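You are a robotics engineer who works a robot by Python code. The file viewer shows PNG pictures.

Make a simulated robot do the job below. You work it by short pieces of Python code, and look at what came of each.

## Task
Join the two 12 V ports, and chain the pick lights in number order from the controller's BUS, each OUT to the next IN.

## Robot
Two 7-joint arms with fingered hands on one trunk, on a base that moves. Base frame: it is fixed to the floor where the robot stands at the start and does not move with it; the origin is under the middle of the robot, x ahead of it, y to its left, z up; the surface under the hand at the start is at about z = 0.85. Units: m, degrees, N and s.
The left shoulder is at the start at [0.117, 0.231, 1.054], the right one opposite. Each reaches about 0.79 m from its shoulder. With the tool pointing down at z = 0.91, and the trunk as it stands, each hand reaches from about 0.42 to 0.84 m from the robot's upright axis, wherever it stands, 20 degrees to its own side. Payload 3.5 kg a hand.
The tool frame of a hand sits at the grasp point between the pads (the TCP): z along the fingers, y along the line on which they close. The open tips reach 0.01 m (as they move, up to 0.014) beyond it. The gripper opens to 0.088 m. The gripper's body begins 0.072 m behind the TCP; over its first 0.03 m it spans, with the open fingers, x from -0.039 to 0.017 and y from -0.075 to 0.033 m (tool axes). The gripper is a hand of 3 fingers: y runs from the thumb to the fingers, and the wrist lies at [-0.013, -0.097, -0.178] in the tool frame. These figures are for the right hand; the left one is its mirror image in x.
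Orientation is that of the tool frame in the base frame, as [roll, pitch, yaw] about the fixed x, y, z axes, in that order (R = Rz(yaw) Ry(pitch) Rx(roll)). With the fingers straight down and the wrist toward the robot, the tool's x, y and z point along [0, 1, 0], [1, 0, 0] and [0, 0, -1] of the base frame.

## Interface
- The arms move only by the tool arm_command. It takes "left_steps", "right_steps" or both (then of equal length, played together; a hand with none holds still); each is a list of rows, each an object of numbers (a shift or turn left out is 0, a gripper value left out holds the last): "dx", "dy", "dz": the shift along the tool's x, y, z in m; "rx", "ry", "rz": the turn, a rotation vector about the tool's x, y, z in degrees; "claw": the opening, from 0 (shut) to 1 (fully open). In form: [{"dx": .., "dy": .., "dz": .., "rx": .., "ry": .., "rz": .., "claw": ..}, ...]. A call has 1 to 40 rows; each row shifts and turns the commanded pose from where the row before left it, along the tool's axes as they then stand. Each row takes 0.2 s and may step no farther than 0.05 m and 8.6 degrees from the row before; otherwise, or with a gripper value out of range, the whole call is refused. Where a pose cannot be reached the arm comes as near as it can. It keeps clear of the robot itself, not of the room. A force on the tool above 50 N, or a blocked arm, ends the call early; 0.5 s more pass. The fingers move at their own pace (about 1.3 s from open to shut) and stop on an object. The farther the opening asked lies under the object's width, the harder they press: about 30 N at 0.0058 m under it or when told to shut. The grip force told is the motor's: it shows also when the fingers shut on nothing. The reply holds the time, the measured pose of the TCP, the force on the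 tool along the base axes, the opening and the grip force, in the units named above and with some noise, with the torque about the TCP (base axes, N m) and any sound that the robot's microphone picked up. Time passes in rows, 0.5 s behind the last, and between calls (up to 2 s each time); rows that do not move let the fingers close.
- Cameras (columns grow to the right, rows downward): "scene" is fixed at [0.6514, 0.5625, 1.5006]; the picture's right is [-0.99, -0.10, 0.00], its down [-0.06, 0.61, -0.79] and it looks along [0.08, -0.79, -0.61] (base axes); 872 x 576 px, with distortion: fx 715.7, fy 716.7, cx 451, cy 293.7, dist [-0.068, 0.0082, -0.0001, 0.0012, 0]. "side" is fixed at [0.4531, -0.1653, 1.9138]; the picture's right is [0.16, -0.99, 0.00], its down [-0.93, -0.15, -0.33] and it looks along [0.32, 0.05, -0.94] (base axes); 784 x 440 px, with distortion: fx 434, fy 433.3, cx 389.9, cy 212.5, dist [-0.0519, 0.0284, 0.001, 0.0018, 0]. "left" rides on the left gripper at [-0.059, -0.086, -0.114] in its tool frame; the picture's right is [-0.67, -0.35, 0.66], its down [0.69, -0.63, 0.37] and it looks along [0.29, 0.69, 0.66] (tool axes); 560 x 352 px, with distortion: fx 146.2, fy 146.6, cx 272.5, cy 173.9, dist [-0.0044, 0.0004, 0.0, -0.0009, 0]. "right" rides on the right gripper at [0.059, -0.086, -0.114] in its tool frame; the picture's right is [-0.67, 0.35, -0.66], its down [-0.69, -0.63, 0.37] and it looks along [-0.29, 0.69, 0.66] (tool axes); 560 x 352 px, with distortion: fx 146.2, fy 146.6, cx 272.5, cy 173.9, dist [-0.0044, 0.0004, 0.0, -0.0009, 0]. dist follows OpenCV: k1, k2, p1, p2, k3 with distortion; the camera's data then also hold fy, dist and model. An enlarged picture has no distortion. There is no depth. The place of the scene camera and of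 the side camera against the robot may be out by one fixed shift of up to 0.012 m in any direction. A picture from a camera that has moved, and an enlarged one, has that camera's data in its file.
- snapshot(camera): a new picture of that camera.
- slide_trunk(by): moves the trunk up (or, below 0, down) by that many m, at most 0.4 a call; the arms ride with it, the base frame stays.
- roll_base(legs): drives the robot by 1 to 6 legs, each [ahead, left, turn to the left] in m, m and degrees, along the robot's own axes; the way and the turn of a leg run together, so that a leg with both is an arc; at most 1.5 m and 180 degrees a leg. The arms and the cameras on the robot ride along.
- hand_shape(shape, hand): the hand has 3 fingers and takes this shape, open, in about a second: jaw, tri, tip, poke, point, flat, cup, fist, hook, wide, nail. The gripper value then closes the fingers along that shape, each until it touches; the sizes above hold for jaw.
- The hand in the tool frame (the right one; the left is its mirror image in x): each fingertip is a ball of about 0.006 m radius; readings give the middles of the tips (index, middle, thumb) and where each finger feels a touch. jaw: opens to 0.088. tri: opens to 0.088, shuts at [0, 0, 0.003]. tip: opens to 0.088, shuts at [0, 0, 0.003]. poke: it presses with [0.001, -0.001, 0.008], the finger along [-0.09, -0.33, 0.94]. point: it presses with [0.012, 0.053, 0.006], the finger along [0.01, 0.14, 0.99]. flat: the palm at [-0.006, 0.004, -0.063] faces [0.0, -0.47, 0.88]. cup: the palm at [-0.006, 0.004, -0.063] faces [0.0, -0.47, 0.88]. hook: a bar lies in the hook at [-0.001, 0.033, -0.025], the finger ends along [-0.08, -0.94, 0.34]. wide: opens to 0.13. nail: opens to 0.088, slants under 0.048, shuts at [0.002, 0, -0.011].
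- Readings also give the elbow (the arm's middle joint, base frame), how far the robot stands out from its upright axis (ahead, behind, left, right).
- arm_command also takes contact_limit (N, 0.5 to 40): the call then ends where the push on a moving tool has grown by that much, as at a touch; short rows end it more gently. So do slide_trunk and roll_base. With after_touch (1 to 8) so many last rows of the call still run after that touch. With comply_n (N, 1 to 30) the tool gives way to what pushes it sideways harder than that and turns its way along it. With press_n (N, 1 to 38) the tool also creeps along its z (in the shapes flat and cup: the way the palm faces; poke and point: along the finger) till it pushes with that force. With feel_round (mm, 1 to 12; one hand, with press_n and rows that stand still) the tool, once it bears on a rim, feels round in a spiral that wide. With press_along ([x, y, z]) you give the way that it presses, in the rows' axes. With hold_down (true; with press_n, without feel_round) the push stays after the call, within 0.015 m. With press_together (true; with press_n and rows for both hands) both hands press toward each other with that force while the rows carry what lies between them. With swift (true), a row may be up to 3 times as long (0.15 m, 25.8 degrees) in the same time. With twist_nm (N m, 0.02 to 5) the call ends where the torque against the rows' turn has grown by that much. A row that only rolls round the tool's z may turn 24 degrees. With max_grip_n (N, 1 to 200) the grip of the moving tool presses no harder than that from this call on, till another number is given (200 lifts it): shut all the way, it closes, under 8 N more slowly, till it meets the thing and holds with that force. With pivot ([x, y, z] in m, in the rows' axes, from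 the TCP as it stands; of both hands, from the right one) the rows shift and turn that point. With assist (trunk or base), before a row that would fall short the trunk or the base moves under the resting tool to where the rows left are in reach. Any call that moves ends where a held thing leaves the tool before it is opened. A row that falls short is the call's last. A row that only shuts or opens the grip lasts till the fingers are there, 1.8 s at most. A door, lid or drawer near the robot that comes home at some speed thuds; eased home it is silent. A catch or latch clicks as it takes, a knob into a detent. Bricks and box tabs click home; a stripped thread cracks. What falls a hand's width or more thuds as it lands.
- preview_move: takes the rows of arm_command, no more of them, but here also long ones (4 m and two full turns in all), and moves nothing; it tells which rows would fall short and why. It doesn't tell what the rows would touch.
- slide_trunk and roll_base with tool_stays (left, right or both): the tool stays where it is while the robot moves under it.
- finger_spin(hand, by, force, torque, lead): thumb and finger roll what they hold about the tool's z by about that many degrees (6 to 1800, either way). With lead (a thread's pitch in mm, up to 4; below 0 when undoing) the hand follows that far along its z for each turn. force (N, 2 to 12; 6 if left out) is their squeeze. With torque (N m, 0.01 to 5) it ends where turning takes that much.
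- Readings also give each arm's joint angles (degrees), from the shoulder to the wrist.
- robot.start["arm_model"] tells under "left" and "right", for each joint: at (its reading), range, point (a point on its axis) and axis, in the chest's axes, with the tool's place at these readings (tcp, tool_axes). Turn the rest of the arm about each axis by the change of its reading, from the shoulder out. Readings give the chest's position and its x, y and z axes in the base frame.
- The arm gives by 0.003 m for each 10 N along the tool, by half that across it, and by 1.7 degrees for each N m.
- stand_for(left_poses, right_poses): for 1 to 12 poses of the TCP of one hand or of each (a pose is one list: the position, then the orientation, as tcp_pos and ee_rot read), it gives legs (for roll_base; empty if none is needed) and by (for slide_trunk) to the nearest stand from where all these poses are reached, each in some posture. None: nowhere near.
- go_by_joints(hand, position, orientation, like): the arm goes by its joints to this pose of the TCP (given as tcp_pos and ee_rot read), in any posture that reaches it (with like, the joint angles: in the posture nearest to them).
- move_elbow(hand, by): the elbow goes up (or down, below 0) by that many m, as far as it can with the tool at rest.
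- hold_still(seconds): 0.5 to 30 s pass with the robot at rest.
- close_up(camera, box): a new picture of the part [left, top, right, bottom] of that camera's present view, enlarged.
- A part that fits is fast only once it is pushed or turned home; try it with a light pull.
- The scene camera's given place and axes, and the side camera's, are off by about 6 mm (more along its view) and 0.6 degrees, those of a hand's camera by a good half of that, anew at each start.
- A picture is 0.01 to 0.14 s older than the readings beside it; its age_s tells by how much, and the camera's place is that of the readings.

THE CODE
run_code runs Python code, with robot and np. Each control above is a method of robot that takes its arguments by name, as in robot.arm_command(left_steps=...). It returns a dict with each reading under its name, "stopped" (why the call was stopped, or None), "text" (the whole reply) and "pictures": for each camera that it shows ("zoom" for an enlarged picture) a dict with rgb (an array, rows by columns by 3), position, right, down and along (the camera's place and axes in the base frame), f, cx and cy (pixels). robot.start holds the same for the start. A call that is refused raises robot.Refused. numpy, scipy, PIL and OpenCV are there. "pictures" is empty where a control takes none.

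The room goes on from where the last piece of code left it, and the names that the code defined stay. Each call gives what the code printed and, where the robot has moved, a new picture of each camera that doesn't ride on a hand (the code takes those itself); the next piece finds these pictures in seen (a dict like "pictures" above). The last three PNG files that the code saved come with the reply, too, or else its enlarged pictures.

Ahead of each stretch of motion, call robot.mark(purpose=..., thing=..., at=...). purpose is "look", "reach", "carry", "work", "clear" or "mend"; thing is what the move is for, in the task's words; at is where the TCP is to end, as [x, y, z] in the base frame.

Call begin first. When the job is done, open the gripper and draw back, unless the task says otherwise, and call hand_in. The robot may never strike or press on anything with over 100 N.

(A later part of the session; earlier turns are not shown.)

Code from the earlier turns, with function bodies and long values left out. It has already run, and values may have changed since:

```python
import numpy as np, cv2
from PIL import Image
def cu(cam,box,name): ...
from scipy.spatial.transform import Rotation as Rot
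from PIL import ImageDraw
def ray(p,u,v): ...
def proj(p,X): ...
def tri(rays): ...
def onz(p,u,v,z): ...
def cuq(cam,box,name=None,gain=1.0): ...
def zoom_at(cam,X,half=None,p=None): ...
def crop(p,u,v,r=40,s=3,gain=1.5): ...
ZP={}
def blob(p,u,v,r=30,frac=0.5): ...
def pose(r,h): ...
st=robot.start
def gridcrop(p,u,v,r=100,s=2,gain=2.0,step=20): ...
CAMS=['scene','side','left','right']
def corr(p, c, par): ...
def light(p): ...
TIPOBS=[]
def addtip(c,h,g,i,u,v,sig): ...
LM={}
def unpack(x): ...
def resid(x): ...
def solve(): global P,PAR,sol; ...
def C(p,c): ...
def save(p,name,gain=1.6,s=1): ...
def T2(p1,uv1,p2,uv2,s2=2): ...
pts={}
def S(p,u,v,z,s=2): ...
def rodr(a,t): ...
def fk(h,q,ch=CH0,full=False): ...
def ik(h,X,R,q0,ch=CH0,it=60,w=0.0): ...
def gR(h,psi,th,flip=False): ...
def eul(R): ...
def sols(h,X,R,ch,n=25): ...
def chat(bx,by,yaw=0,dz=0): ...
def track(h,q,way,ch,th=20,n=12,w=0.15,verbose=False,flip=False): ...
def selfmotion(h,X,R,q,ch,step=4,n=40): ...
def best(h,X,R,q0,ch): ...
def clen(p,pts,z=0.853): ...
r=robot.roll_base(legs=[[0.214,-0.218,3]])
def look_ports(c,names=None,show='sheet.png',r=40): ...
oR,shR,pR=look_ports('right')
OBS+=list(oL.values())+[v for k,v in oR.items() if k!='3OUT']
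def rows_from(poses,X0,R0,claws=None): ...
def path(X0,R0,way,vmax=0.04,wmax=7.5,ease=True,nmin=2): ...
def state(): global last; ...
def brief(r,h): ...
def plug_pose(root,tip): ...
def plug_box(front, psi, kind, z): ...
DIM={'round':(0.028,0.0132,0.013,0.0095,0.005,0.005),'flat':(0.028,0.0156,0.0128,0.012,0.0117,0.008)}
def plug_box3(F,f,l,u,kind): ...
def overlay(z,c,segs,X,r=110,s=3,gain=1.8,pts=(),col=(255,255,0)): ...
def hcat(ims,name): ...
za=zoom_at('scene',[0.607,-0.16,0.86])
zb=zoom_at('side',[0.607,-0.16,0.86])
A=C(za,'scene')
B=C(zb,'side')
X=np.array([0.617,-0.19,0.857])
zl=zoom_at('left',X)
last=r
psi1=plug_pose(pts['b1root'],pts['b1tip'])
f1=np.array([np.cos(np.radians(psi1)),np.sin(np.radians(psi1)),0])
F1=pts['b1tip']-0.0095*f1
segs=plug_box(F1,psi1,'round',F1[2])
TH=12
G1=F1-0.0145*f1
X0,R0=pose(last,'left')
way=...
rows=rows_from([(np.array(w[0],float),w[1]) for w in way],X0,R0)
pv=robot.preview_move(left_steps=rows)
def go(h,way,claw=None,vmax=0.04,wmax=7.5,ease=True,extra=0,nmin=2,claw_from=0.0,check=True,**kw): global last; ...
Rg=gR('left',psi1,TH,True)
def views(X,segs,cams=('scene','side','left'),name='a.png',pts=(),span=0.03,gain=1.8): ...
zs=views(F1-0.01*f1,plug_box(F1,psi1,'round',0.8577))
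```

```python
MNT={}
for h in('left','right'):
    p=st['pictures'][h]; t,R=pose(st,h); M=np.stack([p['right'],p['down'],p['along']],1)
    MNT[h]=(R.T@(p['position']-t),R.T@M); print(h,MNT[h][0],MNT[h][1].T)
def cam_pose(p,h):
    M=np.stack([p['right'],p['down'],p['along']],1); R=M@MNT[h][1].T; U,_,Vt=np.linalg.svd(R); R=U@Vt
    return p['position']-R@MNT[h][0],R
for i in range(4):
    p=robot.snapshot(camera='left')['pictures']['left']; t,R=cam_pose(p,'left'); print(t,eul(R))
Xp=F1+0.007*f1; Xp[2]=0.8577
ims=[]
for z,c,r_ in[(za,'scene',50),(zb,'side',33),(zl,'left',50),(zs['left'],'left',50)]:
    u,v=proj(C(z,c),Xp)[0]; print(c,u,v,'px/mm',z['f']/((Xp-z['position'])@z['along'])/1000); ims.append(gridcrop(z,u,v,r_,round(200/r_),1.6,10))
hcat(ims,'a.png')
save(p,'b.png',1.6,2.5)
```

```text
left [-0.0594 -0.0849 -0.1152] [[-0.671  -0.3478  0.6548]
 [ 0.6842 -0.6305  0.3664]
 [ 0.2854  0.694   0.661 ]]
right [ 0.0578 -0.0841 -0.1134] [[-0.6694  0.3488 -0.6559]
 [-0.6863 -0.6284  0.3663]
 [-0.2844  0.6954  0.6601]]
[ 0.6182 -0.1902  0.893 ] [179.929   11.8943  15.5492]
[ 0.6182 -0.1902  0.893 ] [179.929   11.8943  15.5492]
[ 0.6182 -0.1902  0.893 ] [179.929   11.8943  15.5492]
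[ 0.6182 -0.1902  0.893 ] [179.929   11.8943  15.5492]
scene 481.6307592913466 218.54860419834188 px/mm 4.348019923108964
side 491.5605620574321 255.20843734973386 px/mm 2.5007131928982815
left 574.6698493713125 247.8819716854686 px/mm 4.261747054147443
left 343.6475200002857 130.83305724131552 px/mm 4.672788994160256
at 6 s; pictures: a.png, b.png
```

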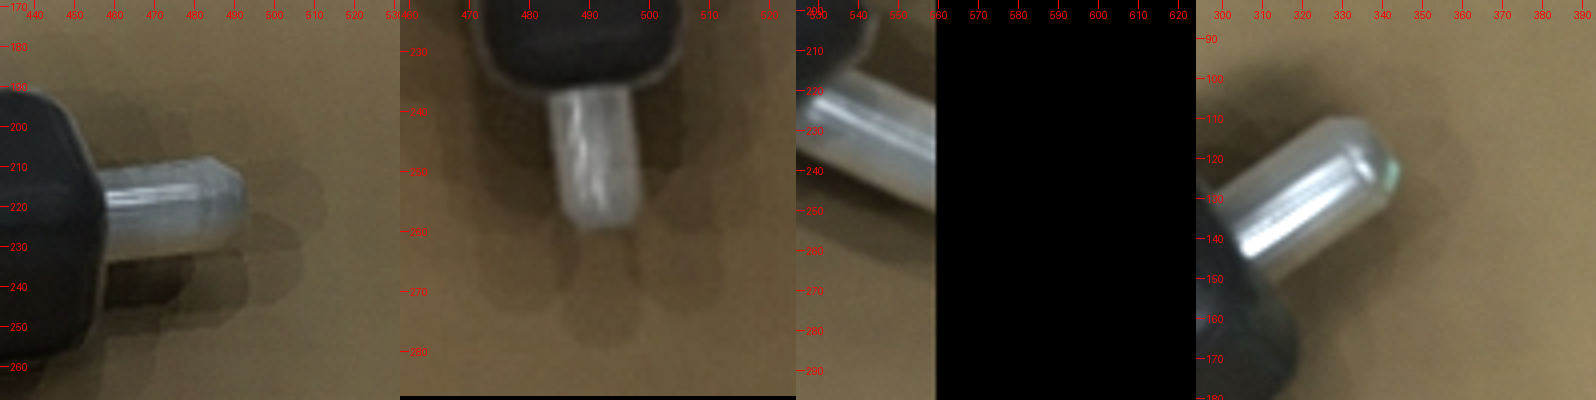

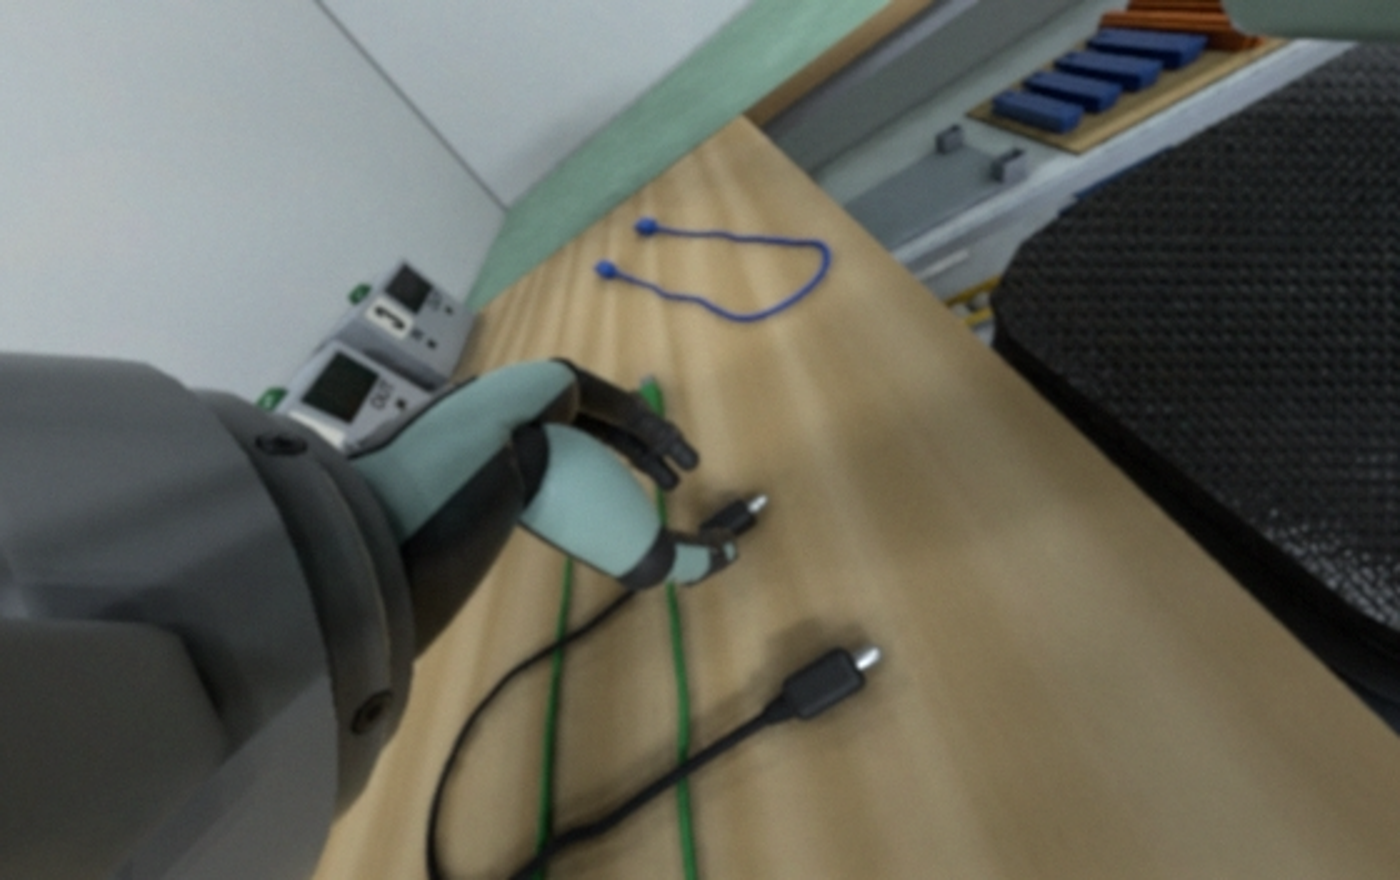

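```python
OBS+=[('scene','b1pin',light(za),486,219),('side','b1pin',light(zb),492,255.5),('left','b1pin',light(zs['left']),334,120)]
LM['b1pin']=Xp.copy()
oL,shL,pL=look_ports('left',['1OUT','3IN','3OUT'])
psi2=plug_pose(pts['b2root'],pts['b2tip']); f2=np.array([np.cos(np.radians(psi2)),np.sin(np.radians(psi2)),0])
Xp2=pts['b2tip']-0.002*f2
zl2=zoom_at('left',Xp2,p=C(pL,'left'))
tl,Rl=pose(last,'left'); tips=np.array(last['left_fingertips'])@Rl.T+tl
zt=zoom_at('left',tips[:2].mean(0),p=C(pL,'left'))
ims=[]
for z,c,r_,Y in[(za,'scene',50,Xp2),(zb,'side',33,Xp2),(zl2,'left',50,Xp2),(zt,'left',100,tips[:2].mean(0))]:
    u,v=proj(C(z,c),Y)[0]; print(c,u,v,'px/mm',z['f']/((Y-z['position'])@z['along'])/1000); ims.append(gridcrop(z,u,v,r_,round(200/r_),2.0,10 if r_<80 else 20))
print(proj(C(zt,'left'),tips))
hcat(ims,'a.png'); shL.save('b.png')
ch=(np.array(last['chest position']),np.array(last['chest axes']).T); print(fk('left',last['left_joint angles'],ch)[0],tl)
```

```text
left 1OUT pred 280.2 173.6 blob [276.6 171.1 541. ]
left 3IN pred 281.1 175.6 blob [277.6 172.5 305. ]
left 3OUT pred 280.2 175.4 blob [277.  172.5 226. ]
scene 587.1576706450309 426.2213041153811 px/mm 4.604470549276387
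side 317.0363621288062 284.9489471820488 px/mm 2.5085504160673184
left 279.95421593026117 173.83751247440216 px/mm 6.9165074471138945
left 279.8271344179509 173.6625148951719 px/mm 5.116035803167262
[[303.4262 147.2705]
 [256.9083 199.2938]
 [384.0422 360.1396]]
[ 0.6143 -0.1902  0.8963] [ 0.6179 -0.1908  0.8938]
at 6 s; pictures: a.png, b.png
```

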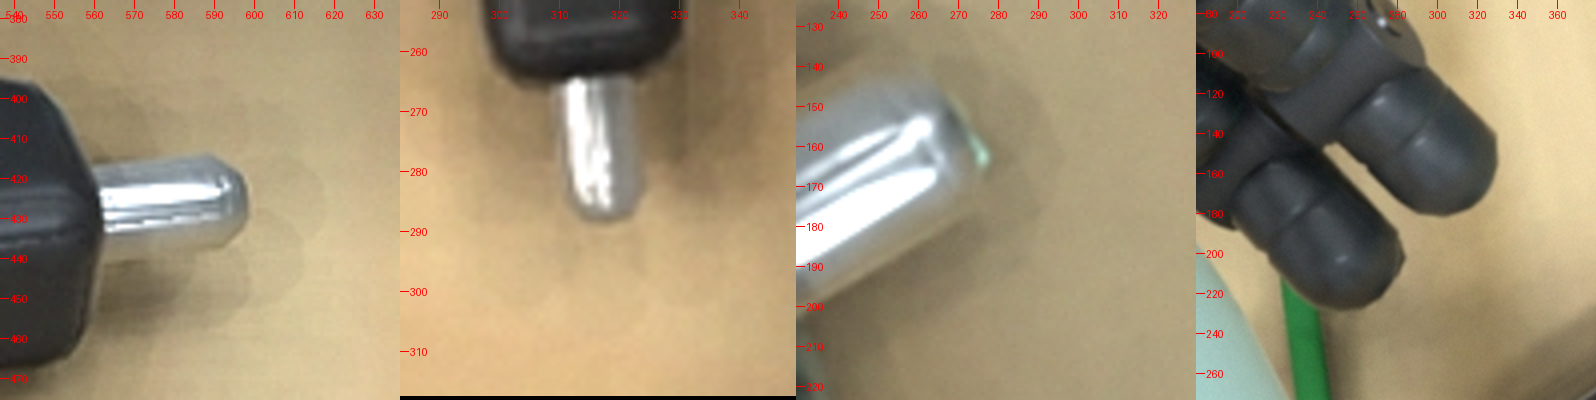

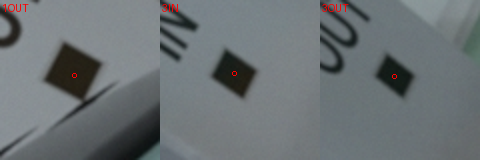

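```python
OBS+=[('scene','b2pin',light(za),591,425.5),('side','b2pin',light(zb),317.5,284.5),('left','b2pin',light(zl2),265,160)]
LM['b2pin']=Xp2.copy()
OBS+=[oL['3IN'],oL['3OUT']]
tc,Rc=cam_pose(zt,'left')
TIPOBS.append(('left',light(zt),tips[0],Rl[:,1],Rl[:,2],299,151,.001)); TIPOBS.append(('left',light(zt),tips[1],Rl[:,1],Rl[:,2],252,198,.001))
solve()
print(sol.fun[-60:].round(1))
F1=P['b1pin']-0.008*f1
hcat([overlay(za,'scene',plug_box(F1,psi1,'round',F1[2]),F1-0.01*f1,130,2),overlay(zb,'side',plug_box(F1,psi1,'round',F1[2]),F1-0.01*f1,87,3),overlay(zs['left'],'left',plug_box(F1,psi1,'round',F1[2]),F1-0.01*f1,130,2)],'a.png')
```

```text
chi2 45.72762393482644 108
scene [ 1.4 -0.2 -6.5] [ 0.32 -0.26  0.19]
side [-1.9 -2.5 -5.8] [-0.3   0.22 -0.02]
left [0.7 1.8 0.5] [ 0.01  0.01 -0.36]
right [ 1.6  4.7 -5. ] [ 0.23  0.1  -0.05]
shift [-0.      0.0071  0.0076] tipoff [-0.0006  0.0007] yaw 0.28018915700815095 sd x z yaw y [0.0006 0.0014 0.0009 0.0006 0.0006]
S12 [0.9461 0.1434 0.9025]
C12 [0.9467 0.0335 0.9025]
BUS [ 0.9471 -0.0463  0.9025]
2IN [ 0.9477 -0.1662  0.9025]
2OUT [ 0.9481 -0.2461  0.9025]
1IN [ 0.9486 -0.3561  0.9025]
1OUT [ 0.949  -0.4361  0.9025]
3IN [ 0.9495 -0.546   0.9025]
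3OUT [ 0.9499 -0.6262  0.9025]
b1pin [ 0.597  -0.1978  0.8575]
b2pin [ 0.5742 -0.1299  0.857 ]
[ 0.1 -0.2  0.3  0.1  0.3  0.   0.3  0.  -1.1 -0.1 -0.6  0.1  0.2  0.7 -0.   0.7  0.2  0.3 -0.   0.1 -0.4 -0.5 -0.3 -0.4  0.2 -0.   0.8  0.5 -0.3
 -0.1  0.1 -0.   0.5  0.   0.5  0.1  0.5  0.1 -0.3  0.3 -1.1  0.8  0.6 -0.1  3.1 -0.9  0.6  0.1 -0.4 -0.9  0.2  0.1 -0.7  0.2  0.  -1.1 -0.  -0.3
  0.   0.7]
at 6 s; pictures: a.png
```

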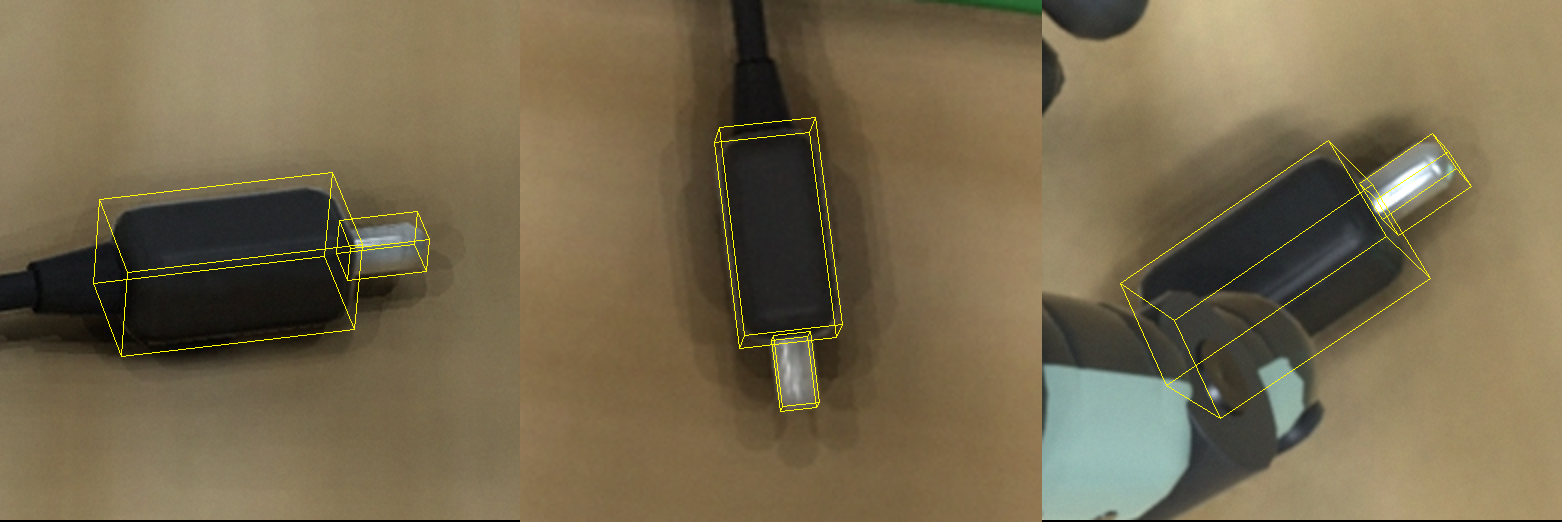

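```python
G1=F1-0.0145*f1; G1[2]=0.8628
robot.mark(purpose="reach",thing="black 12 V cable, first plug",at=[float(v) for v in G1])
go('left',[(G1,Rg)],vmax=0.008,ease=False,contact_limit=3)
if last['stopped'] is None:
    last=robot.arm_command(left_steps=[dict(claw=0.0)],max_grip_n=25); brief(last,'left')
zs=views(F1-0.01*f1,plug_box(F1,psi1,'round',F1[2]),cams=('side','left','right'))
```

```text
4 rows; aim [ 0.6187 -0.1918  0.8628] [180.      12.      15.5117]
t 8.0 left tcp [ 0.6183 -0.1903  0.8625] rot [179.9, 12.1, 15.6] F [-0.4, -0.8, 1.0] T [-0.01, -0.01, 0.02] open 0.0329 grip 0.0
  tips [[-0.0049, 0.0223, 0.0022], [0.009, 0.0208, 0.0025], [0.0, -0.0229, 0.0018]] q [71.6, 43.6, -43.2, 122.2, 109.5, -88.9, 37.2] elbow [0.5669, 0.1746, 0.9302] stopped None
  >> left_touch: [-, [0.0133, 0.02, 0.0098], -]
  >> left joints allow a turn about the tool's z of: [80.0, -150.0]
t 9.9 left tcp [ 0.6184 -0.1902  0.8625] rot [179.9, 12.0, 15.6] F [0.2, 0.0, 0.8] T [-0.01, 0.0, -0.01] open 0.0068 grip 25.2
  tips [[-0.0039, 0.008, 0.0034], [0.009, 0.0078, 0.0034], [-0.0003, -0.0134, 0.0023]] q [71.7, 43.6, -43.2, 122.2, 109.5, -88.9, 37.2] elbow [0.5669, 0.1746, 0.9302] stopped None
  >> left_mean force: [0.04, -0.19, 0.6]
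  >> left_touch: [[-0.004, 0.0059, 0.0034], [0.0088, 0.0044, 0.0028], [-0.001, -0.0088, 0.0018]]
  >> right_mean force: [0.1, 0.16, 0.0]
  >> left joints allow a turn about the tool's z of: [80.0, -150.0]
at 10 s; pictures: scene, side, a.png
```

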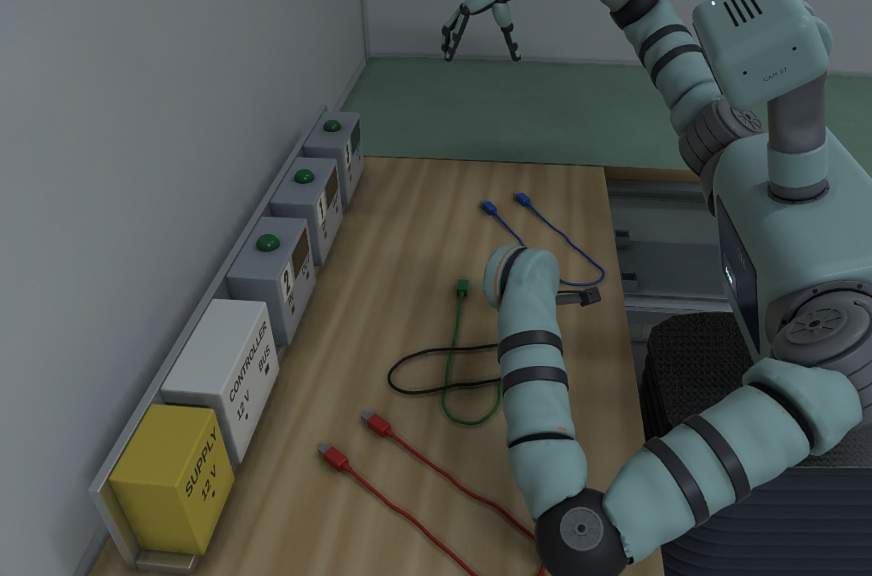

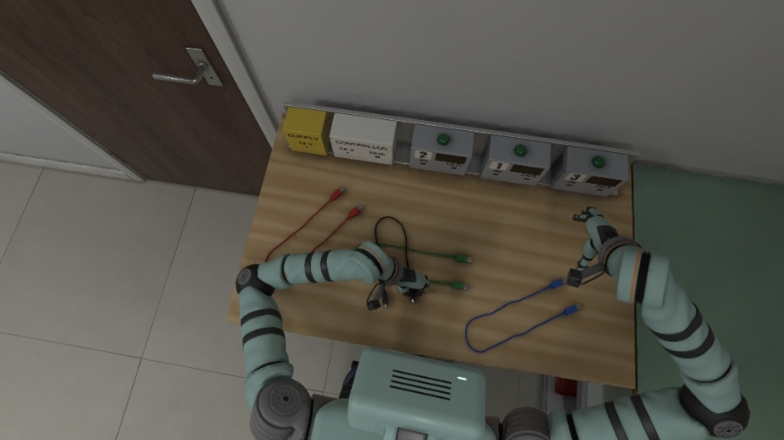

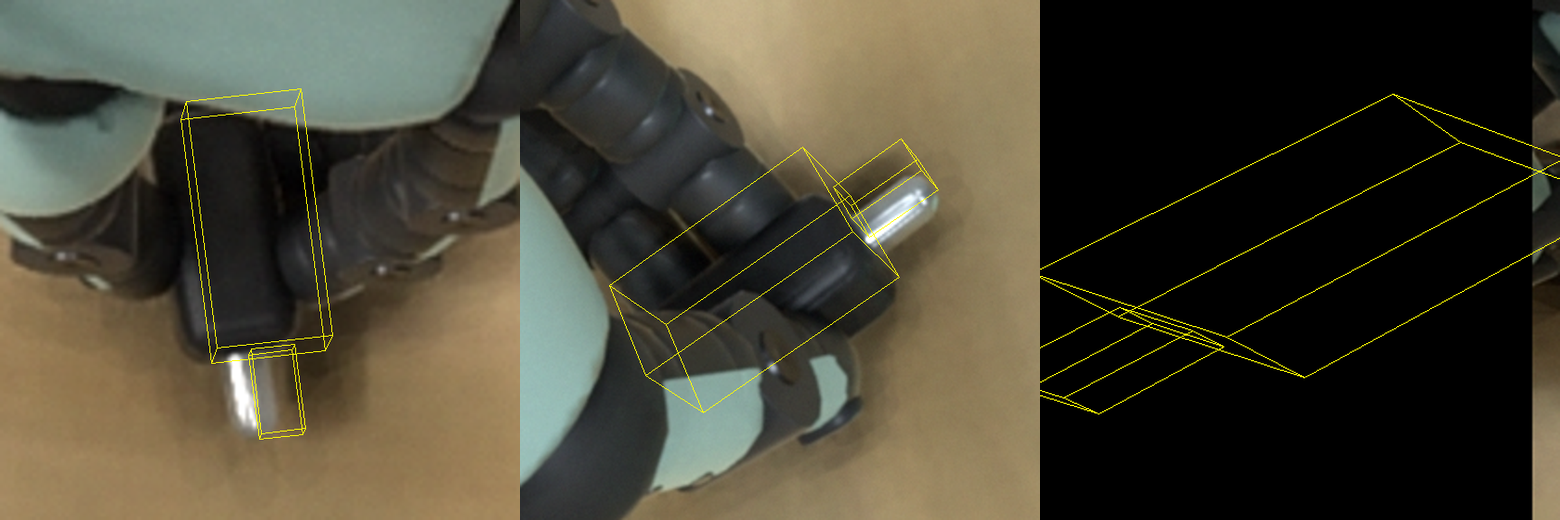

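```python
tl,Rl=pose(last,'left')
pin_t=Rl.T@(P['b1pin']-tl); pin_t[1]=-0.0025; print('pin in tool',pin_t)
Ri=gR('left',0.2,TH,True)
pre=P['S12']+[-0.017,0,0]-Ri@pin_t; print(pre)
robot.mark(purpose="carry",thing="black 12 V cable to the supply's 12 V port",at=[float(v) for v in pre])
gl=lambda psi:gR('left',psi,TH,True)
go('left',[(tl+[0,0,0.04],gl(psi1)),([0.70,-0.19,0.96],gl(-115)),([0.81,-0.06,1.0],gl(-60)),([0.87,0.10,0.97],gl(-12)),(pre,Ri)],vmax=0.03,wmax=7.5)
def held(h,pin_t,R_t=None):
    t,R=pose(last,h); return t+R@pin_t
Xp=held('left',pin_t); print(Xp)
zs=views(P['S12']+[-0.015,0,0],plug_box(Xp-[0.008,0,0],0,'round',Xp[2]),cams=('scene','side','left'),pts=[P['S12']])
```

```text
pin in tool [-0.0211 -0.0025  0.0096]
[0.9065 0.1458 0.9075]
26 rows; aim [0.9065 0.1458 0.9075] [-180.    12.  -179.8]
t 16.2 left tcp [0.9083 0.1429 0.9072] rot [179.9, 12.0, 179.9] F [0.2, -0.4, -0.3] T [-0.01, 0.01, 0.02] open 0.0071 grip 25.1
  tips [[-0.0063, 0.0064, 0.0033], [0.0054, 0.0078, 0.0025], [-0.0003, -0.0134, 0.0023]] q [104.2, 52.3, -79.7, 62.8, 102.7, -121.5, 163.3] elbow [0.5962, 0.1625, 1.0831] stopped None
  >> left_touch: [[-0.0051, 0.0043, 0.0026], [0.005, 0.005, 0.0028], [-0.0011, -0.0102, 0.002]]
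  >> left joints allow a turn about the tool's z of: [170.0, -10.0]
[0.9309 0.1404 0.9021]
at 17 s; pictures: scene, side, a.png
```

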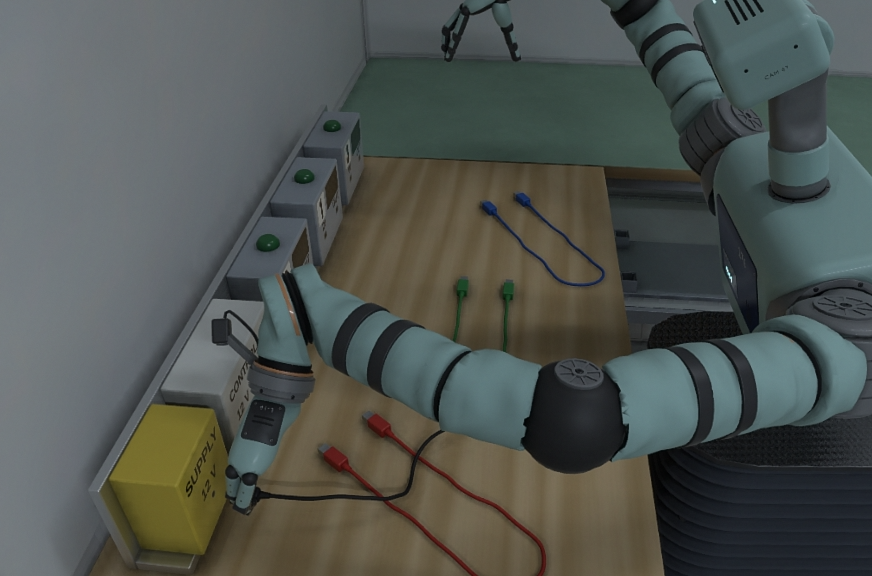

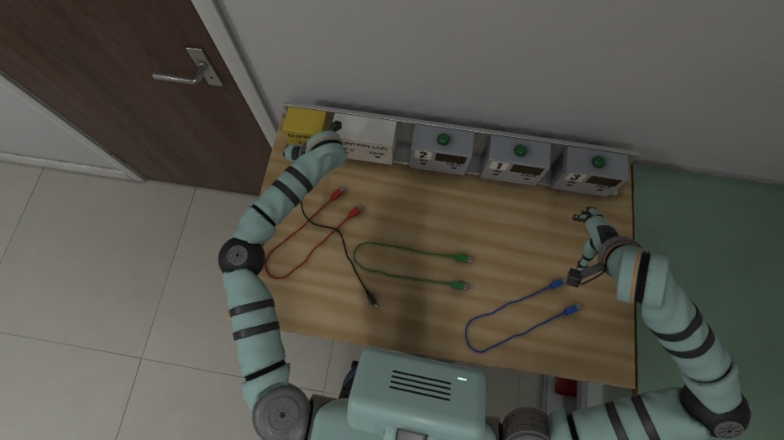

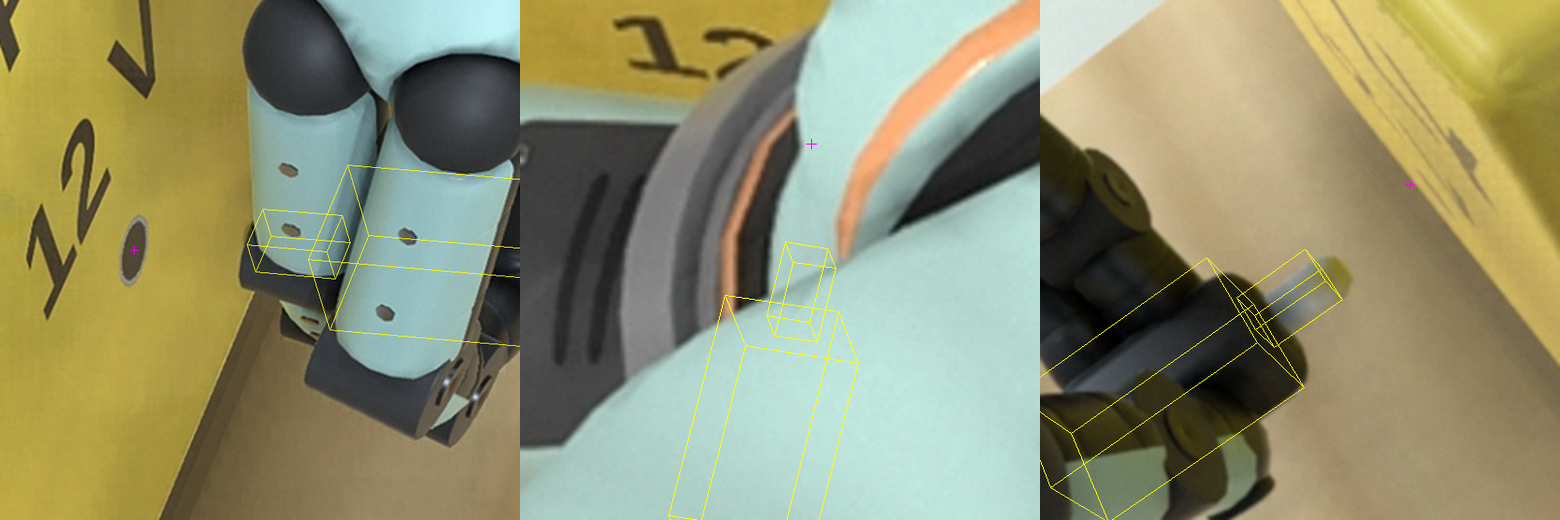

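```python
z=zoom_at('left',Xp+[0.004,0,0]); zL=z
u,v=proj(C(z,'left'),Xp+[0.004,0,0])[0]; print(u,v,proj(C(z,'left'),P['S12']),'px/mm',z['f']/((Xp-z['position'])@z['along'])/1000)
im1=gridcrop(z,u,v,130,3,2.6,20)
zS=zoom_at('scene',Xp+[-0.03,0,0]); u,v=proj(C(zS,'scene'),Xp+[-0.04,0,0])[0]
im2=gridcrop(zS,u,v,195,2,2.2,20)
hcat([im1,im2],'a.png')
print(cam_pose(z,'left')[0])
```

```text
274.8406936505288 165.7507886392732 [[319.0782 115.4517]] px/mm 5.734402950793776
[0.9084 0.141  0.9065]
at 17 s; pictures: a.png
```

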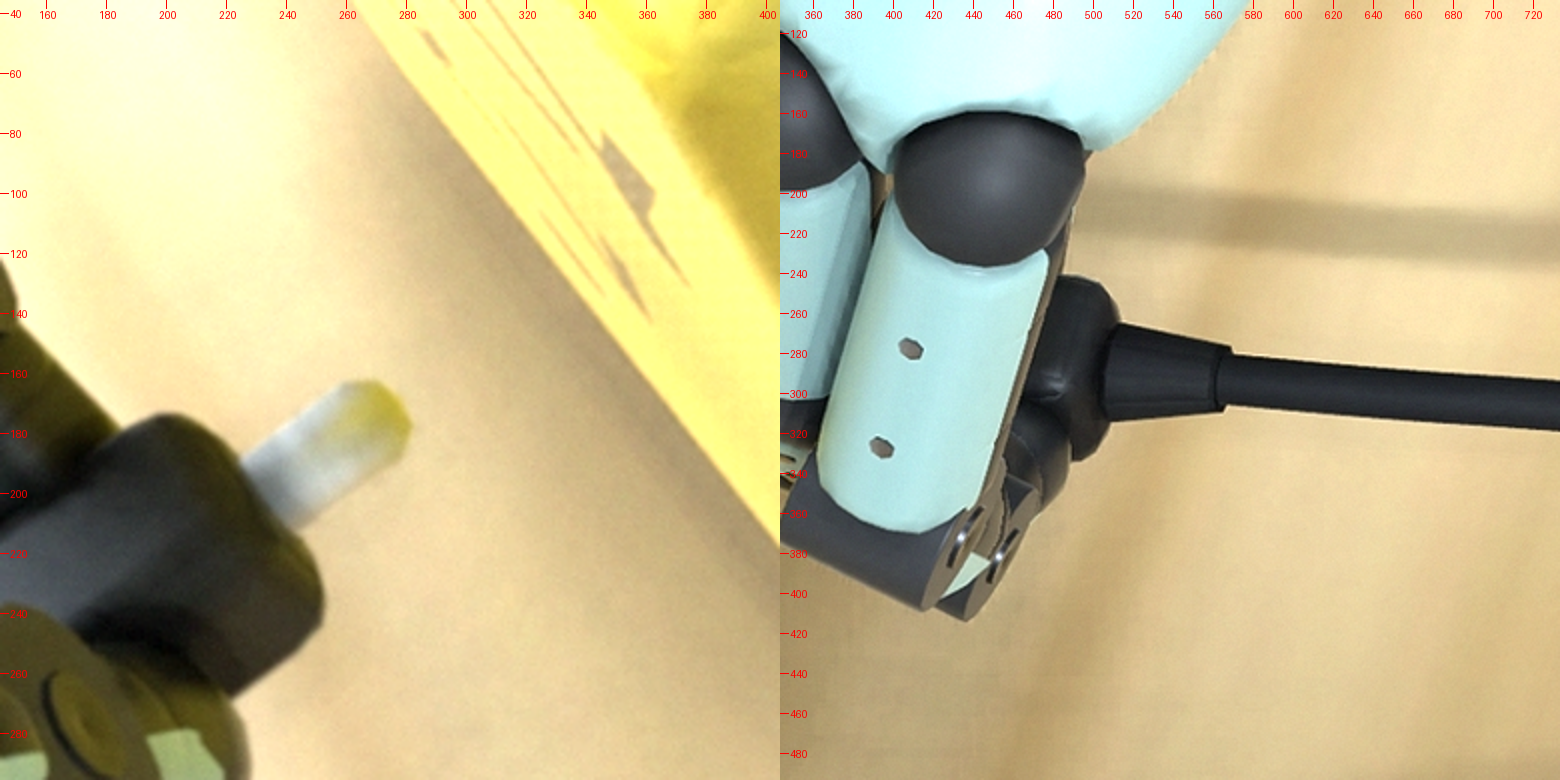

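```python
p=robot.snapshot(camera='right')['pictures']['right']
print(light(p)); print(light(pR)); print(light(zs['left'])['position'],zL['position'])
OBS.append(('left','S12',light(zL),335.5,120))
solve(); print(proj(C(zL,'left'),P['S12']))
```

```text
{'position': array([ 0.6281, -0.4184,  1.2703]), 'right': array([ 0.3823, -0.653 ,  0.6537]), 'down': array([-0.5968, -0.7147, -0.3649]), 'along': array([ 0.7054, -0.2507, -0.6629]), 'f': 146.2, 'cx': 272.5, 'cy': 173.9, 'fy': 146.6, 'dist': array([-0.0044,  0.0004,  0.    , -0.0009,  0.    ]), 'model': 'radial', 'age_s': 0.032}
{'position': array([ 0.6278, -0.4185,  1.2705]), 'right': array([ 0.3822, -0.6531,  0.6538]), 'down': array([-0.5967, -0.7146, -0.365 ]), 'along': array([ 0.7055, -0.2507, -0.6628]), 'f': 146.2, 'cx': 272.5, 'cy': 173.9, 'fy': 146.6, 'dist': array([-0.0044,  0.0004,  0.    , -0.0009,  0.    ]), 'model': 'radial', 'age_s': 0.025}
[0.9428 0.0558 1.0312] [0.9428 0.0558 1.0312]
chi2 56.73203736041675 110
scene [ 1.  -0.5 -7.3] [ 0.31 -0.26  0.21]
side [-1.9 -2.1 -6.4] [-0.26  0.25  0.  ]
left [-0.5  0.8  0.4] [-0.03  0.11 -0.35]
right [ 2.8  5.3 -4.3] [ 0.27  0.08 -0.04]
shift [0.     0.007  0.0082] tipoff [-0.0004 -0.0001] yaw 0.2511635377008396 sd x z yaw y [0.0004 0.0014 0.0009 0.0005 0.0004]
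S12 [0.9472 0.143  0.9025]
C12 [0.9477 0.0331 0.9025]
BUS [ 0.948  -0.0469  0.9025]
2IN [ 0.9486 -0.1669  0.9025]
2OUT [ 0.9489 -0.2469  0.9025]
1IN [ 0.9494 -0.3571  0.9025]
1OUT [ 0.9497 -0.4372  0.9025]
3IN [ 0.9502 -0.5473  0.9025]
3OUT [ 0.9506 -0.6276  0.9025]
b1pin [ 0.5974 -0.1985  0.8576]
b2pin [ 0.5746 -0.1305  0.857 ]
[[330.2437 118.4462]]
at 17 s; pictures: none, as the robot has not moved
```

```python
def resid(x,lab=None):
    par,P=unpack(x); r=[]
    for c in CAMS:
        s=1.0 if c in('scene','side') else 0.55
        r+=list(par[c][:3]/(np.array([.004,.004,.008])*s))+list(par[c][3:]/(np.radians(.45)*s))
    r+=list(par['shift']/0.006)+list(par['tipoff']/0.0015)
    for c,k,z,u,v in OBS:
        q=corr(z,c,par); d=(P[k]-q['position'])@q['along']
        sig=np.hypot(0.4,z['f']*((0.0001 if c in('scene','side') else 0.00025)+(0.0004 if k in LM else 0))/d)
        e=(proj(q,P[k])[0]-[u,v]); r+=list(e/sig)
        if lab is not None: lab.append((c,k,(e*d/z['f']*1000).round(2)))
    for c,z,X,o,tz,u,v,sg in TIPOBS:
        q=corr(z,c,par); X=X+o*par['tipoff'][0]+tz*par['tipoff'][1]; d=(X-q['position'])@q['along']
        e=(proj(q,X)[0]-[u,v])*d/z['f']; r+=list(e/sg/1.3)
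        if lab is not None: lab.append((c,'tip',(e*1000).round(2)))
    return np.array(r)
solve(); lab=[]; resid(sol.x,lab)
print([ (l[0][:2],l[1],l[2].tolist()) for l in lab if np.abs(l[2]).max()>0.35])
for h,sx in(('left',-1),('right',1)): MNT[h]=(np.array([sx*0.059,-0.0857,-0.114]),MNT[h][1])
tc,Rc=cam_pose(zL,'left'); print('tcp by cam',tc,eul(Rc))
q=C(zL,'left'); o,d=ray(q,272.5,175.5)
for yt in(-0.002,-0.003,-0.004):
    s=(yt-Rc[:,1]@(o-tc))/(Rc[:,1]@d); Xp=o+s*d; print(yt,Xp,Rc.T@(Xp-tc),'port-pin',P['S12']-Xp)
qs=C(zS,'scene'); o,d=ray(qs,566,293)
for y in(0.138,0.139,0.140,0.141):
    print('root',o+d*(y-o[1])/d[1])
```

```text
chi2 65.85193143793668 110
scene [ 1.  -0.5 -7. ] [ 0.35 -0.31  0.18]
side [-2.2 -2.  -7.4] [-0.23  0.31 -0.07]
left [-1.4 -0.1 -0.3] [-0.07  0.12 -0.38]
right [ 4.8  5.3 -4.3] [ 0.33  0.   -0.09]
shift [-0.0003  0.0074  0.0088] tipoff [-0.0003 -0.001 ] yaw 0.3309874764561611 sd x z yaw y [0.0003 0.0012 0.0007 0.0003 0.0003]
S12 [0.9474 0.1431 0.9035]
C12 [0.948  0.0331 0.9035]
BUS [ 0.9485 -0.0469  0.9035]
2IN [ 0.9492 -0.1671  0.9035]
2OUT [ 0.9496 -0.2471  0.9035]
1IN [ 0.9503 -0.3574  0.9035]
1OUT [ 0.9507 -0.4377  0.9035]
3IN [ 0.9514 -0.5481  0.9035]
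3OUT [ 0.9518 -0.6285  0.9035]
b1pin [ 0.5979 -0.1991  0.8585]
b2pin [ 0.5749 -0.131   0.8579]
[('le', 'S12', [-0.37, 0.11]), ('le', 'C12', [0.1, -0.49]), ('sc', 'b1pin', [-0.11, -0.45]), ('le', 'b1pin', [0.9, 0.81]), ('le', 'b2pin', [0.44, 0.07]), ('le', 'S12', [-0.43, -0.06]), ('sc', 'tip', [-0.26, 0.74]), ('sc', 'tip', [1.17, 0.18]), ('sc', 'tip', [4.27, -0.61]), ('si', 'tip', [0.69, -0.25]), ('si', 'tip', [-0.9, -1.22]), ('si', 'tip', [-0.37, -0.13]), ('si', 'tip', [-2.16, 0.1]), ('si', 'tip', [-0.81, -2.16]), ('le', 'tip', [0.51, 0.62]), ('le', 'tip', [0.56, 1.6])]
tcp by cam [0.9086 0.1418 0.9077] [179.9033  11.8088 179.8482]
-0.002 [0.9334 0.1397 0.9052] [-0.0238 -0.002   0.0076] port-pin [ 0.014   0.0033 -0.0017]
-0.003 [0.9335 0.1387 0.9067] [-0.0242 -0.003   0.0061] port-pin [ 0.0138  0.0044 -0.0032]
-0.004 [0.9336 0.1377 0.9082] [-0.0246 -0.004   0.0046] port-pin [ 0.0137  0.0054 -0.0047]
root [0.8879 0.138  0.9027]
root [0.8873 0.139  0.9041]
root [0.8868 0.14   0.9055]
root [0.8863 0.141  0.9069]
at 17 s; pictures: none, as the robot has not moved
```

```python
_res0=resid
ZCON={'b1pin':0.8567,'b2pin':0.8567}
def resid(x,lab=None):
    par,P=unpack(x)
    return np.r_[_res0(x,lab),[(P[k][2]-z)/0.0004 for k,z in ZCON.items()]]
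solve(); lab=[]; resid(sol.x,lab)
print([ (l[0][:2],l[1],l[2].tolist()) for l in lab if np.abs(l[2]).max()>0.35])
def rect(z,c,k,x=None,span=0.03,n=400,gain=2.0):
    q=C(z,c); X0=P[k].copy()
    if x is not None: X0[0]=x
    g=np.linspace(span,-span,n); Y,Z=np.meshgrid(g,g+0.012)
    uv=proj(q,np.stack([np.full(Y.size,X0[0]),X0[1]+Y.ravel(),X0[2]+Z.ravel()],1)).astype(np.float32)
    im=cv2.remap(z['rgb'],uv[:,0].reshape(n,n),uv[:,1].reshape(n,n),cv2.INTER_CUBIC)
    return Image.fromarray(np.clip(im*gain,0,255).astype(np.uint8))
print(C(zL,'left')['position'])
hcat([rect(ZP['scene','S12'],'scene','S12'),rect(zL,'left','S12'),rect(zL,'left','S12',P['S12'][0]+0.0005),rect(zL,'left','S12',P['S12'][0]+0.001)],'a.png')
```

```text
chi2 67.38921937046803 112
scene [ 1.1 -0.1 -6.9] [ 0.35 -0.32  0.19]
side [-1.9 -2.2 -7.5] [-0.24  0.3  -0.07]
left [-0.9  0.3  0.3] [-0.08  0.13 -0.38]
right [ 4.4  5.7 -3.7] [ 0.34 -0.01 -0.1 ]
shift [-0.0003  0.0074  0.0082] tipoff [-0.0003 -0.0002] yaw 0.3335958793094992 sd x z yaw y [0.0003 0.0009 0.0007 0.0003 0.0003]
S12 [0.9474 0.1432 0.9025]
C12 [0.948  0.0332 0.9025]
BUS [ 0.9485 -0.0469  0.9025]
2IN [ 0.9492 -0.1671  0.9025]
2OUT [ 0.9497 -0.2472  0.9025]
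1IN [ 0.9503 -0.3575  0.9025]
1OUT [ 0.9508 -0.4378  0.9025]
3IN [ 0.9514 -0.5482  0.9025]
3OUT [ 0.9519 -0.6286  0.9025]
b1pin [ 0.5979 -0.1994  0.8568]
b2pin [ 0.5749 -0.131   0.8567]
[('le', 'S12', [-0.38, 0.12]), ('le', 'S12', [0.02, -0.38]), ('le', 'C12', [0.11, -0.53]), ('si', 'b1pin', [0.55, -0.11]), ('le', 'b1pin', [1.01, 0.89]), ('le', 'b2pin', [0.42, 0.06]), ('le', 'S12', [-0.47, -0.04]), ('sc', 'tip', [-0.37, 0.49]), ('sc', 'tip', [1.09, -0.02]), ('sc', 'tip', [4.18, -0.84]), ('si', 'tip', [0.75, -0.28]), ('si', 'tip', [-0.83, -1.29]), ('si', 'tip', [-0.51, -0.16]), ('si', 'tip', [-2.29, 0.07]), ('si', 'tip', [-0.95, -2.23]), ('le', 'tip', [0.57, 0.55]), ('le', 'tip', [0.63, 1.53])]
[0.9419 0.0562 1.0314]
at 17 s; pictures: a.png
```

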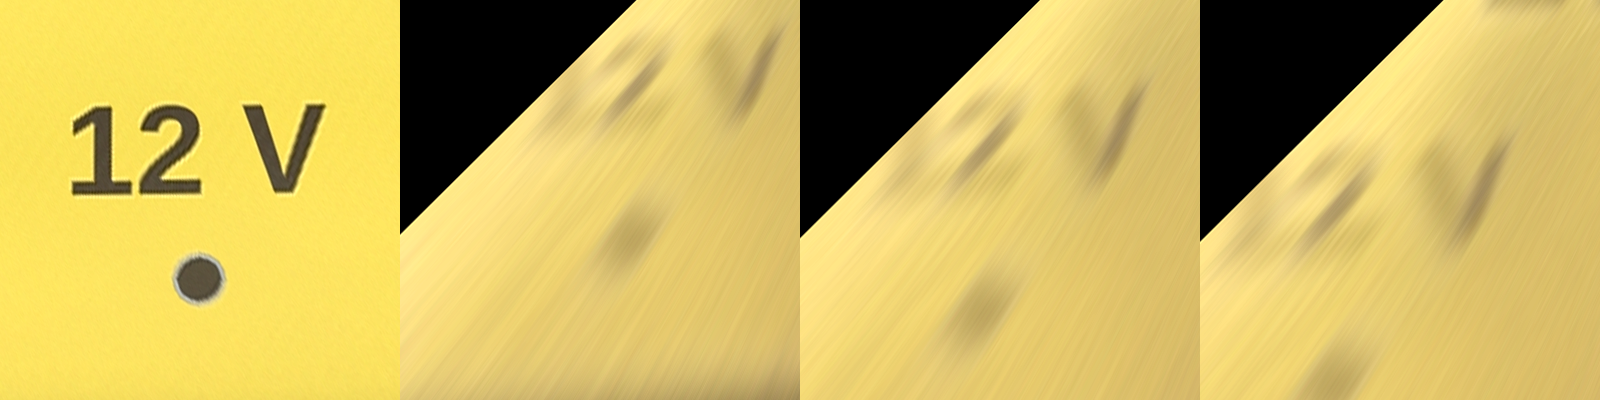

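```python
def plane(q,a,b):
    o,d1=ray(q,*a);_,d2=ray(q,*b); n=np.cross(d1,d2); n/=np.linalg.norm(n); return n,n@o
qL=C(zL,'left');qS=C(zS,'scene')
for lb in [(235,200),(235,201.5)]:
  for sb in [(510,289.5),(510,288.5)]:
    n1,c1=plane(qL,(268,176),lb); n2,c2=plane(qS,(566,293),sb)
    d=np.cross(n1,n2); d/=np.linalg.norm(d)*np.sign(d[0])
    Xa=np.linalg.solve(np.array([n1,n2,[1,0,0]]),[c1,c2,0.9335])
    print('yaw',np.degrees(np.arctan2(d[1],d[0])).round(1),'pitch up',np.degrees(np.arcsin(d[2])).round(1),Xa,P['S12']-Xa)
for ps,pt in[(0,0),(-2,0),(0,2)]:
    f=np.array([np.cos(np.radians(ps)),np.sin(np.radians(ps)),np.sin(np.radians(pt))])
    X=np.array([0.9335,0.14,0.904]); a_,b_=proj(qL,[X,X-0.02*f]); c_,d_=proj(qS,[X-0.03*f,X-0.05*f])
    print(ps,pt,'left angle',np.degrees(np.arctan2(*(a_-b_)[::-1])),'scene angle',np.degrees(np.arctan2(*(d_-c_)[::-1])))
Xa=np.array([0.9335,0.1398,0.9042])
segs=plug_box(Xa-[0.008,0,0],0,'round',Xa[2])
hcat([overlay(zL,'left',segs,Xa-[0.008,0,0],130,3,2.6),overlay(zS,'scene',segs+[(Xa,Xa-[0.08,0,0])],Xa-[0.04,0,0],130,3,2.2)],'a.png')
```

```text
yaw 1.3 pitch up -0.2 [0.9335 0.1406 0.9036] [ 0.0139  0.0025 -0.0012]
yaw 0.7 pitch up 0.6 [0.9335 0.1402 0.9043] [ 0.0139  0.003  -0.0018]
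yaw 2.3 pitch up 1.2 [0.9335 0.1406 0.9037] [ 0.0139  0.0025 -0.0012]
yaw 1.7 pitch up 2.1 [0.9335 0.1402 0.9044] [ 0.0139  0.003  -0.0019]
0 0 left angle -35.04567509701438 scene angle 4.81700049088094
-2 0 left angle -33.34694198577361 scene angle 6.587790945925499
0 2 left angle -36.165032442166044 scene angle 6.057490178410711
at 17 s; pictures: a.png
```

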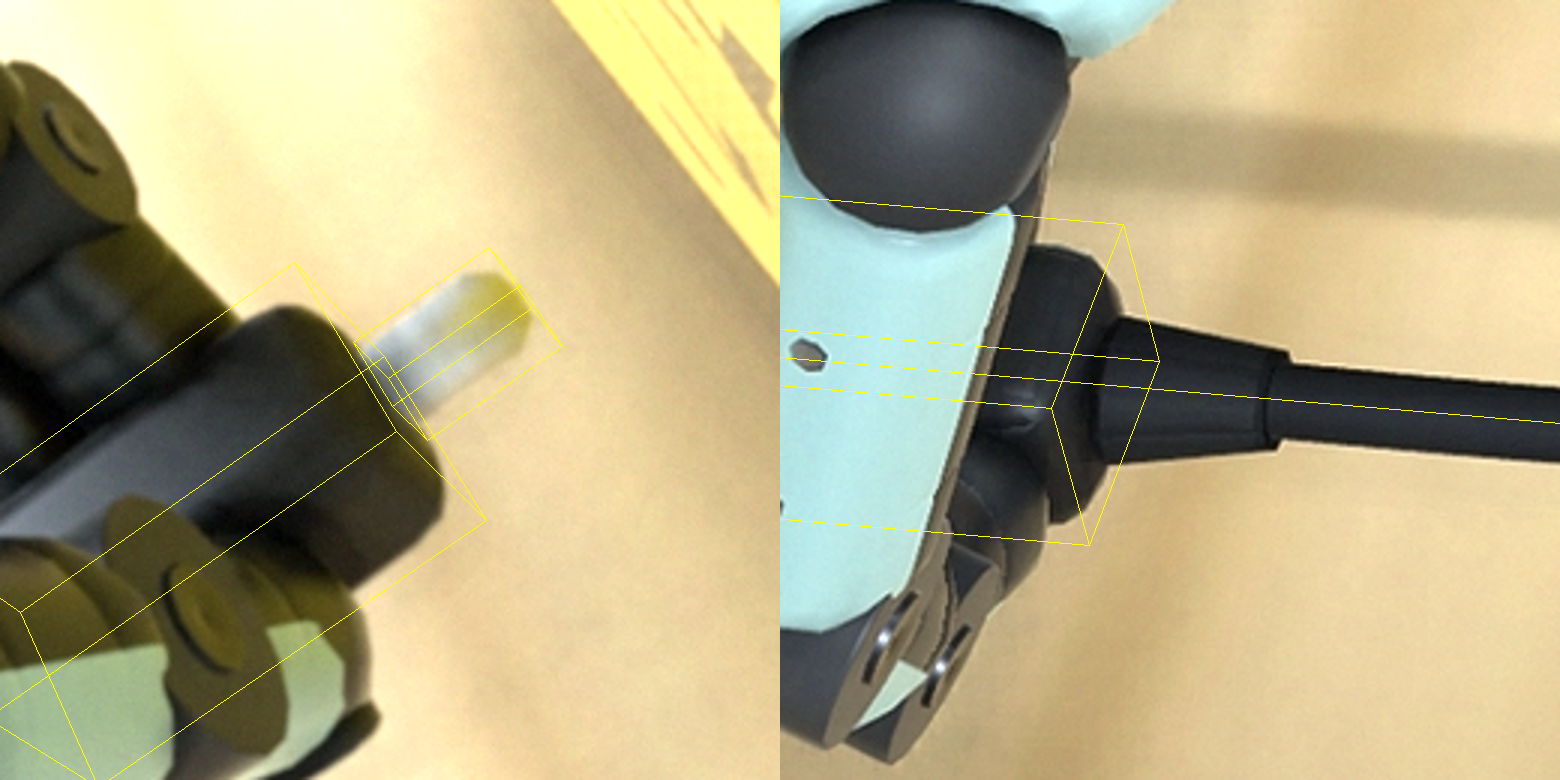

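```python
def rel(h,steps,rot=None,extra=0,**kw):
    # steps: list of world shifts; rot: list of world rotvecs (deg)
    global last
    t,R=pose(last,h); rows=[]
    for i,d in enumerate(steps):
        v=R.T@np.array(d,float); row=dict(dx=float(v[0]),dy=float(v[1]),dz=float(v[2]))
        if rot is not None:
            w=R.T@np.array(rot[i],float); row.update(rx=float(w[0]),ry=float(w[1]),rz=float(w[2]))
            R=R@Rot.from_rotvec(np.radians(w)).as_matrix()
        rows.append(row)
    rows+=[dict(dx=0.0)]*extra
    last=robot.arm_command(**{h+'_steps':rows},**kw); brief(last,h); return last
robot.mark(purpose="work",thing="black plug into the supply's 12 V port",at=[0.931,0.1447,0.906])
d=np.array([0.010,0.0029,-0.0015])
rel('left',[d*0.4,d*0.4,d*0.2])
zL=zoom_at('left',P['S12']); zS=zoom_at('scene',P['S12']-[0.03,0,0])
t2,R2=cam_pose(zL,'left'); print('moved',t2-tc); Xb=Xa+t2-tc
segs=plug_box(Xb-[0.008,0,0],0,'round',Xb[2])
hcat([overlay(zL,'left',segs,Xb-[0.003,0,0],100,4,2.6,pts=[P['S12']]),overlay(zS,'scene',segs+[(P['S12'],P['S12']-[0.08,0,0])],Xb-[0.025,0,0],200,2,2.2,pts=[P['S12']])],'a.png')
```

```text
t 17.5 left tcp [0.9179 0.1466 0.9063] rot [-180.0, 11.9, 180.0] F [-0.2, 0.0, -0.5] T [0.01, -0.04, -0.01] open 0.0071 grip 25.2
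  tips [[-0.0063, 0.0064, 0.0033], [0.0051, 0.0066, 0.0036], [-0.0026, -0.0137, 0.0021]] q [104.0, 50.3, -79.2, 58.2, 100.7, -119.8, 159.9] elbow [0.5975, 0.156, 1.0773] stopped None
  >> left_touch: [[-0.0063, 0.0044, 0.0034], [0.0037, 0.0044, 0.0017], [-0.0026, -0.01, 0.0019]]
  >> left joints allow a turn about the tool's z of: [160.0, -20.0]
moved [ 0.0103  0.0035 -0.001 ]
at 20 s; pictures: scene, side, a.png
```

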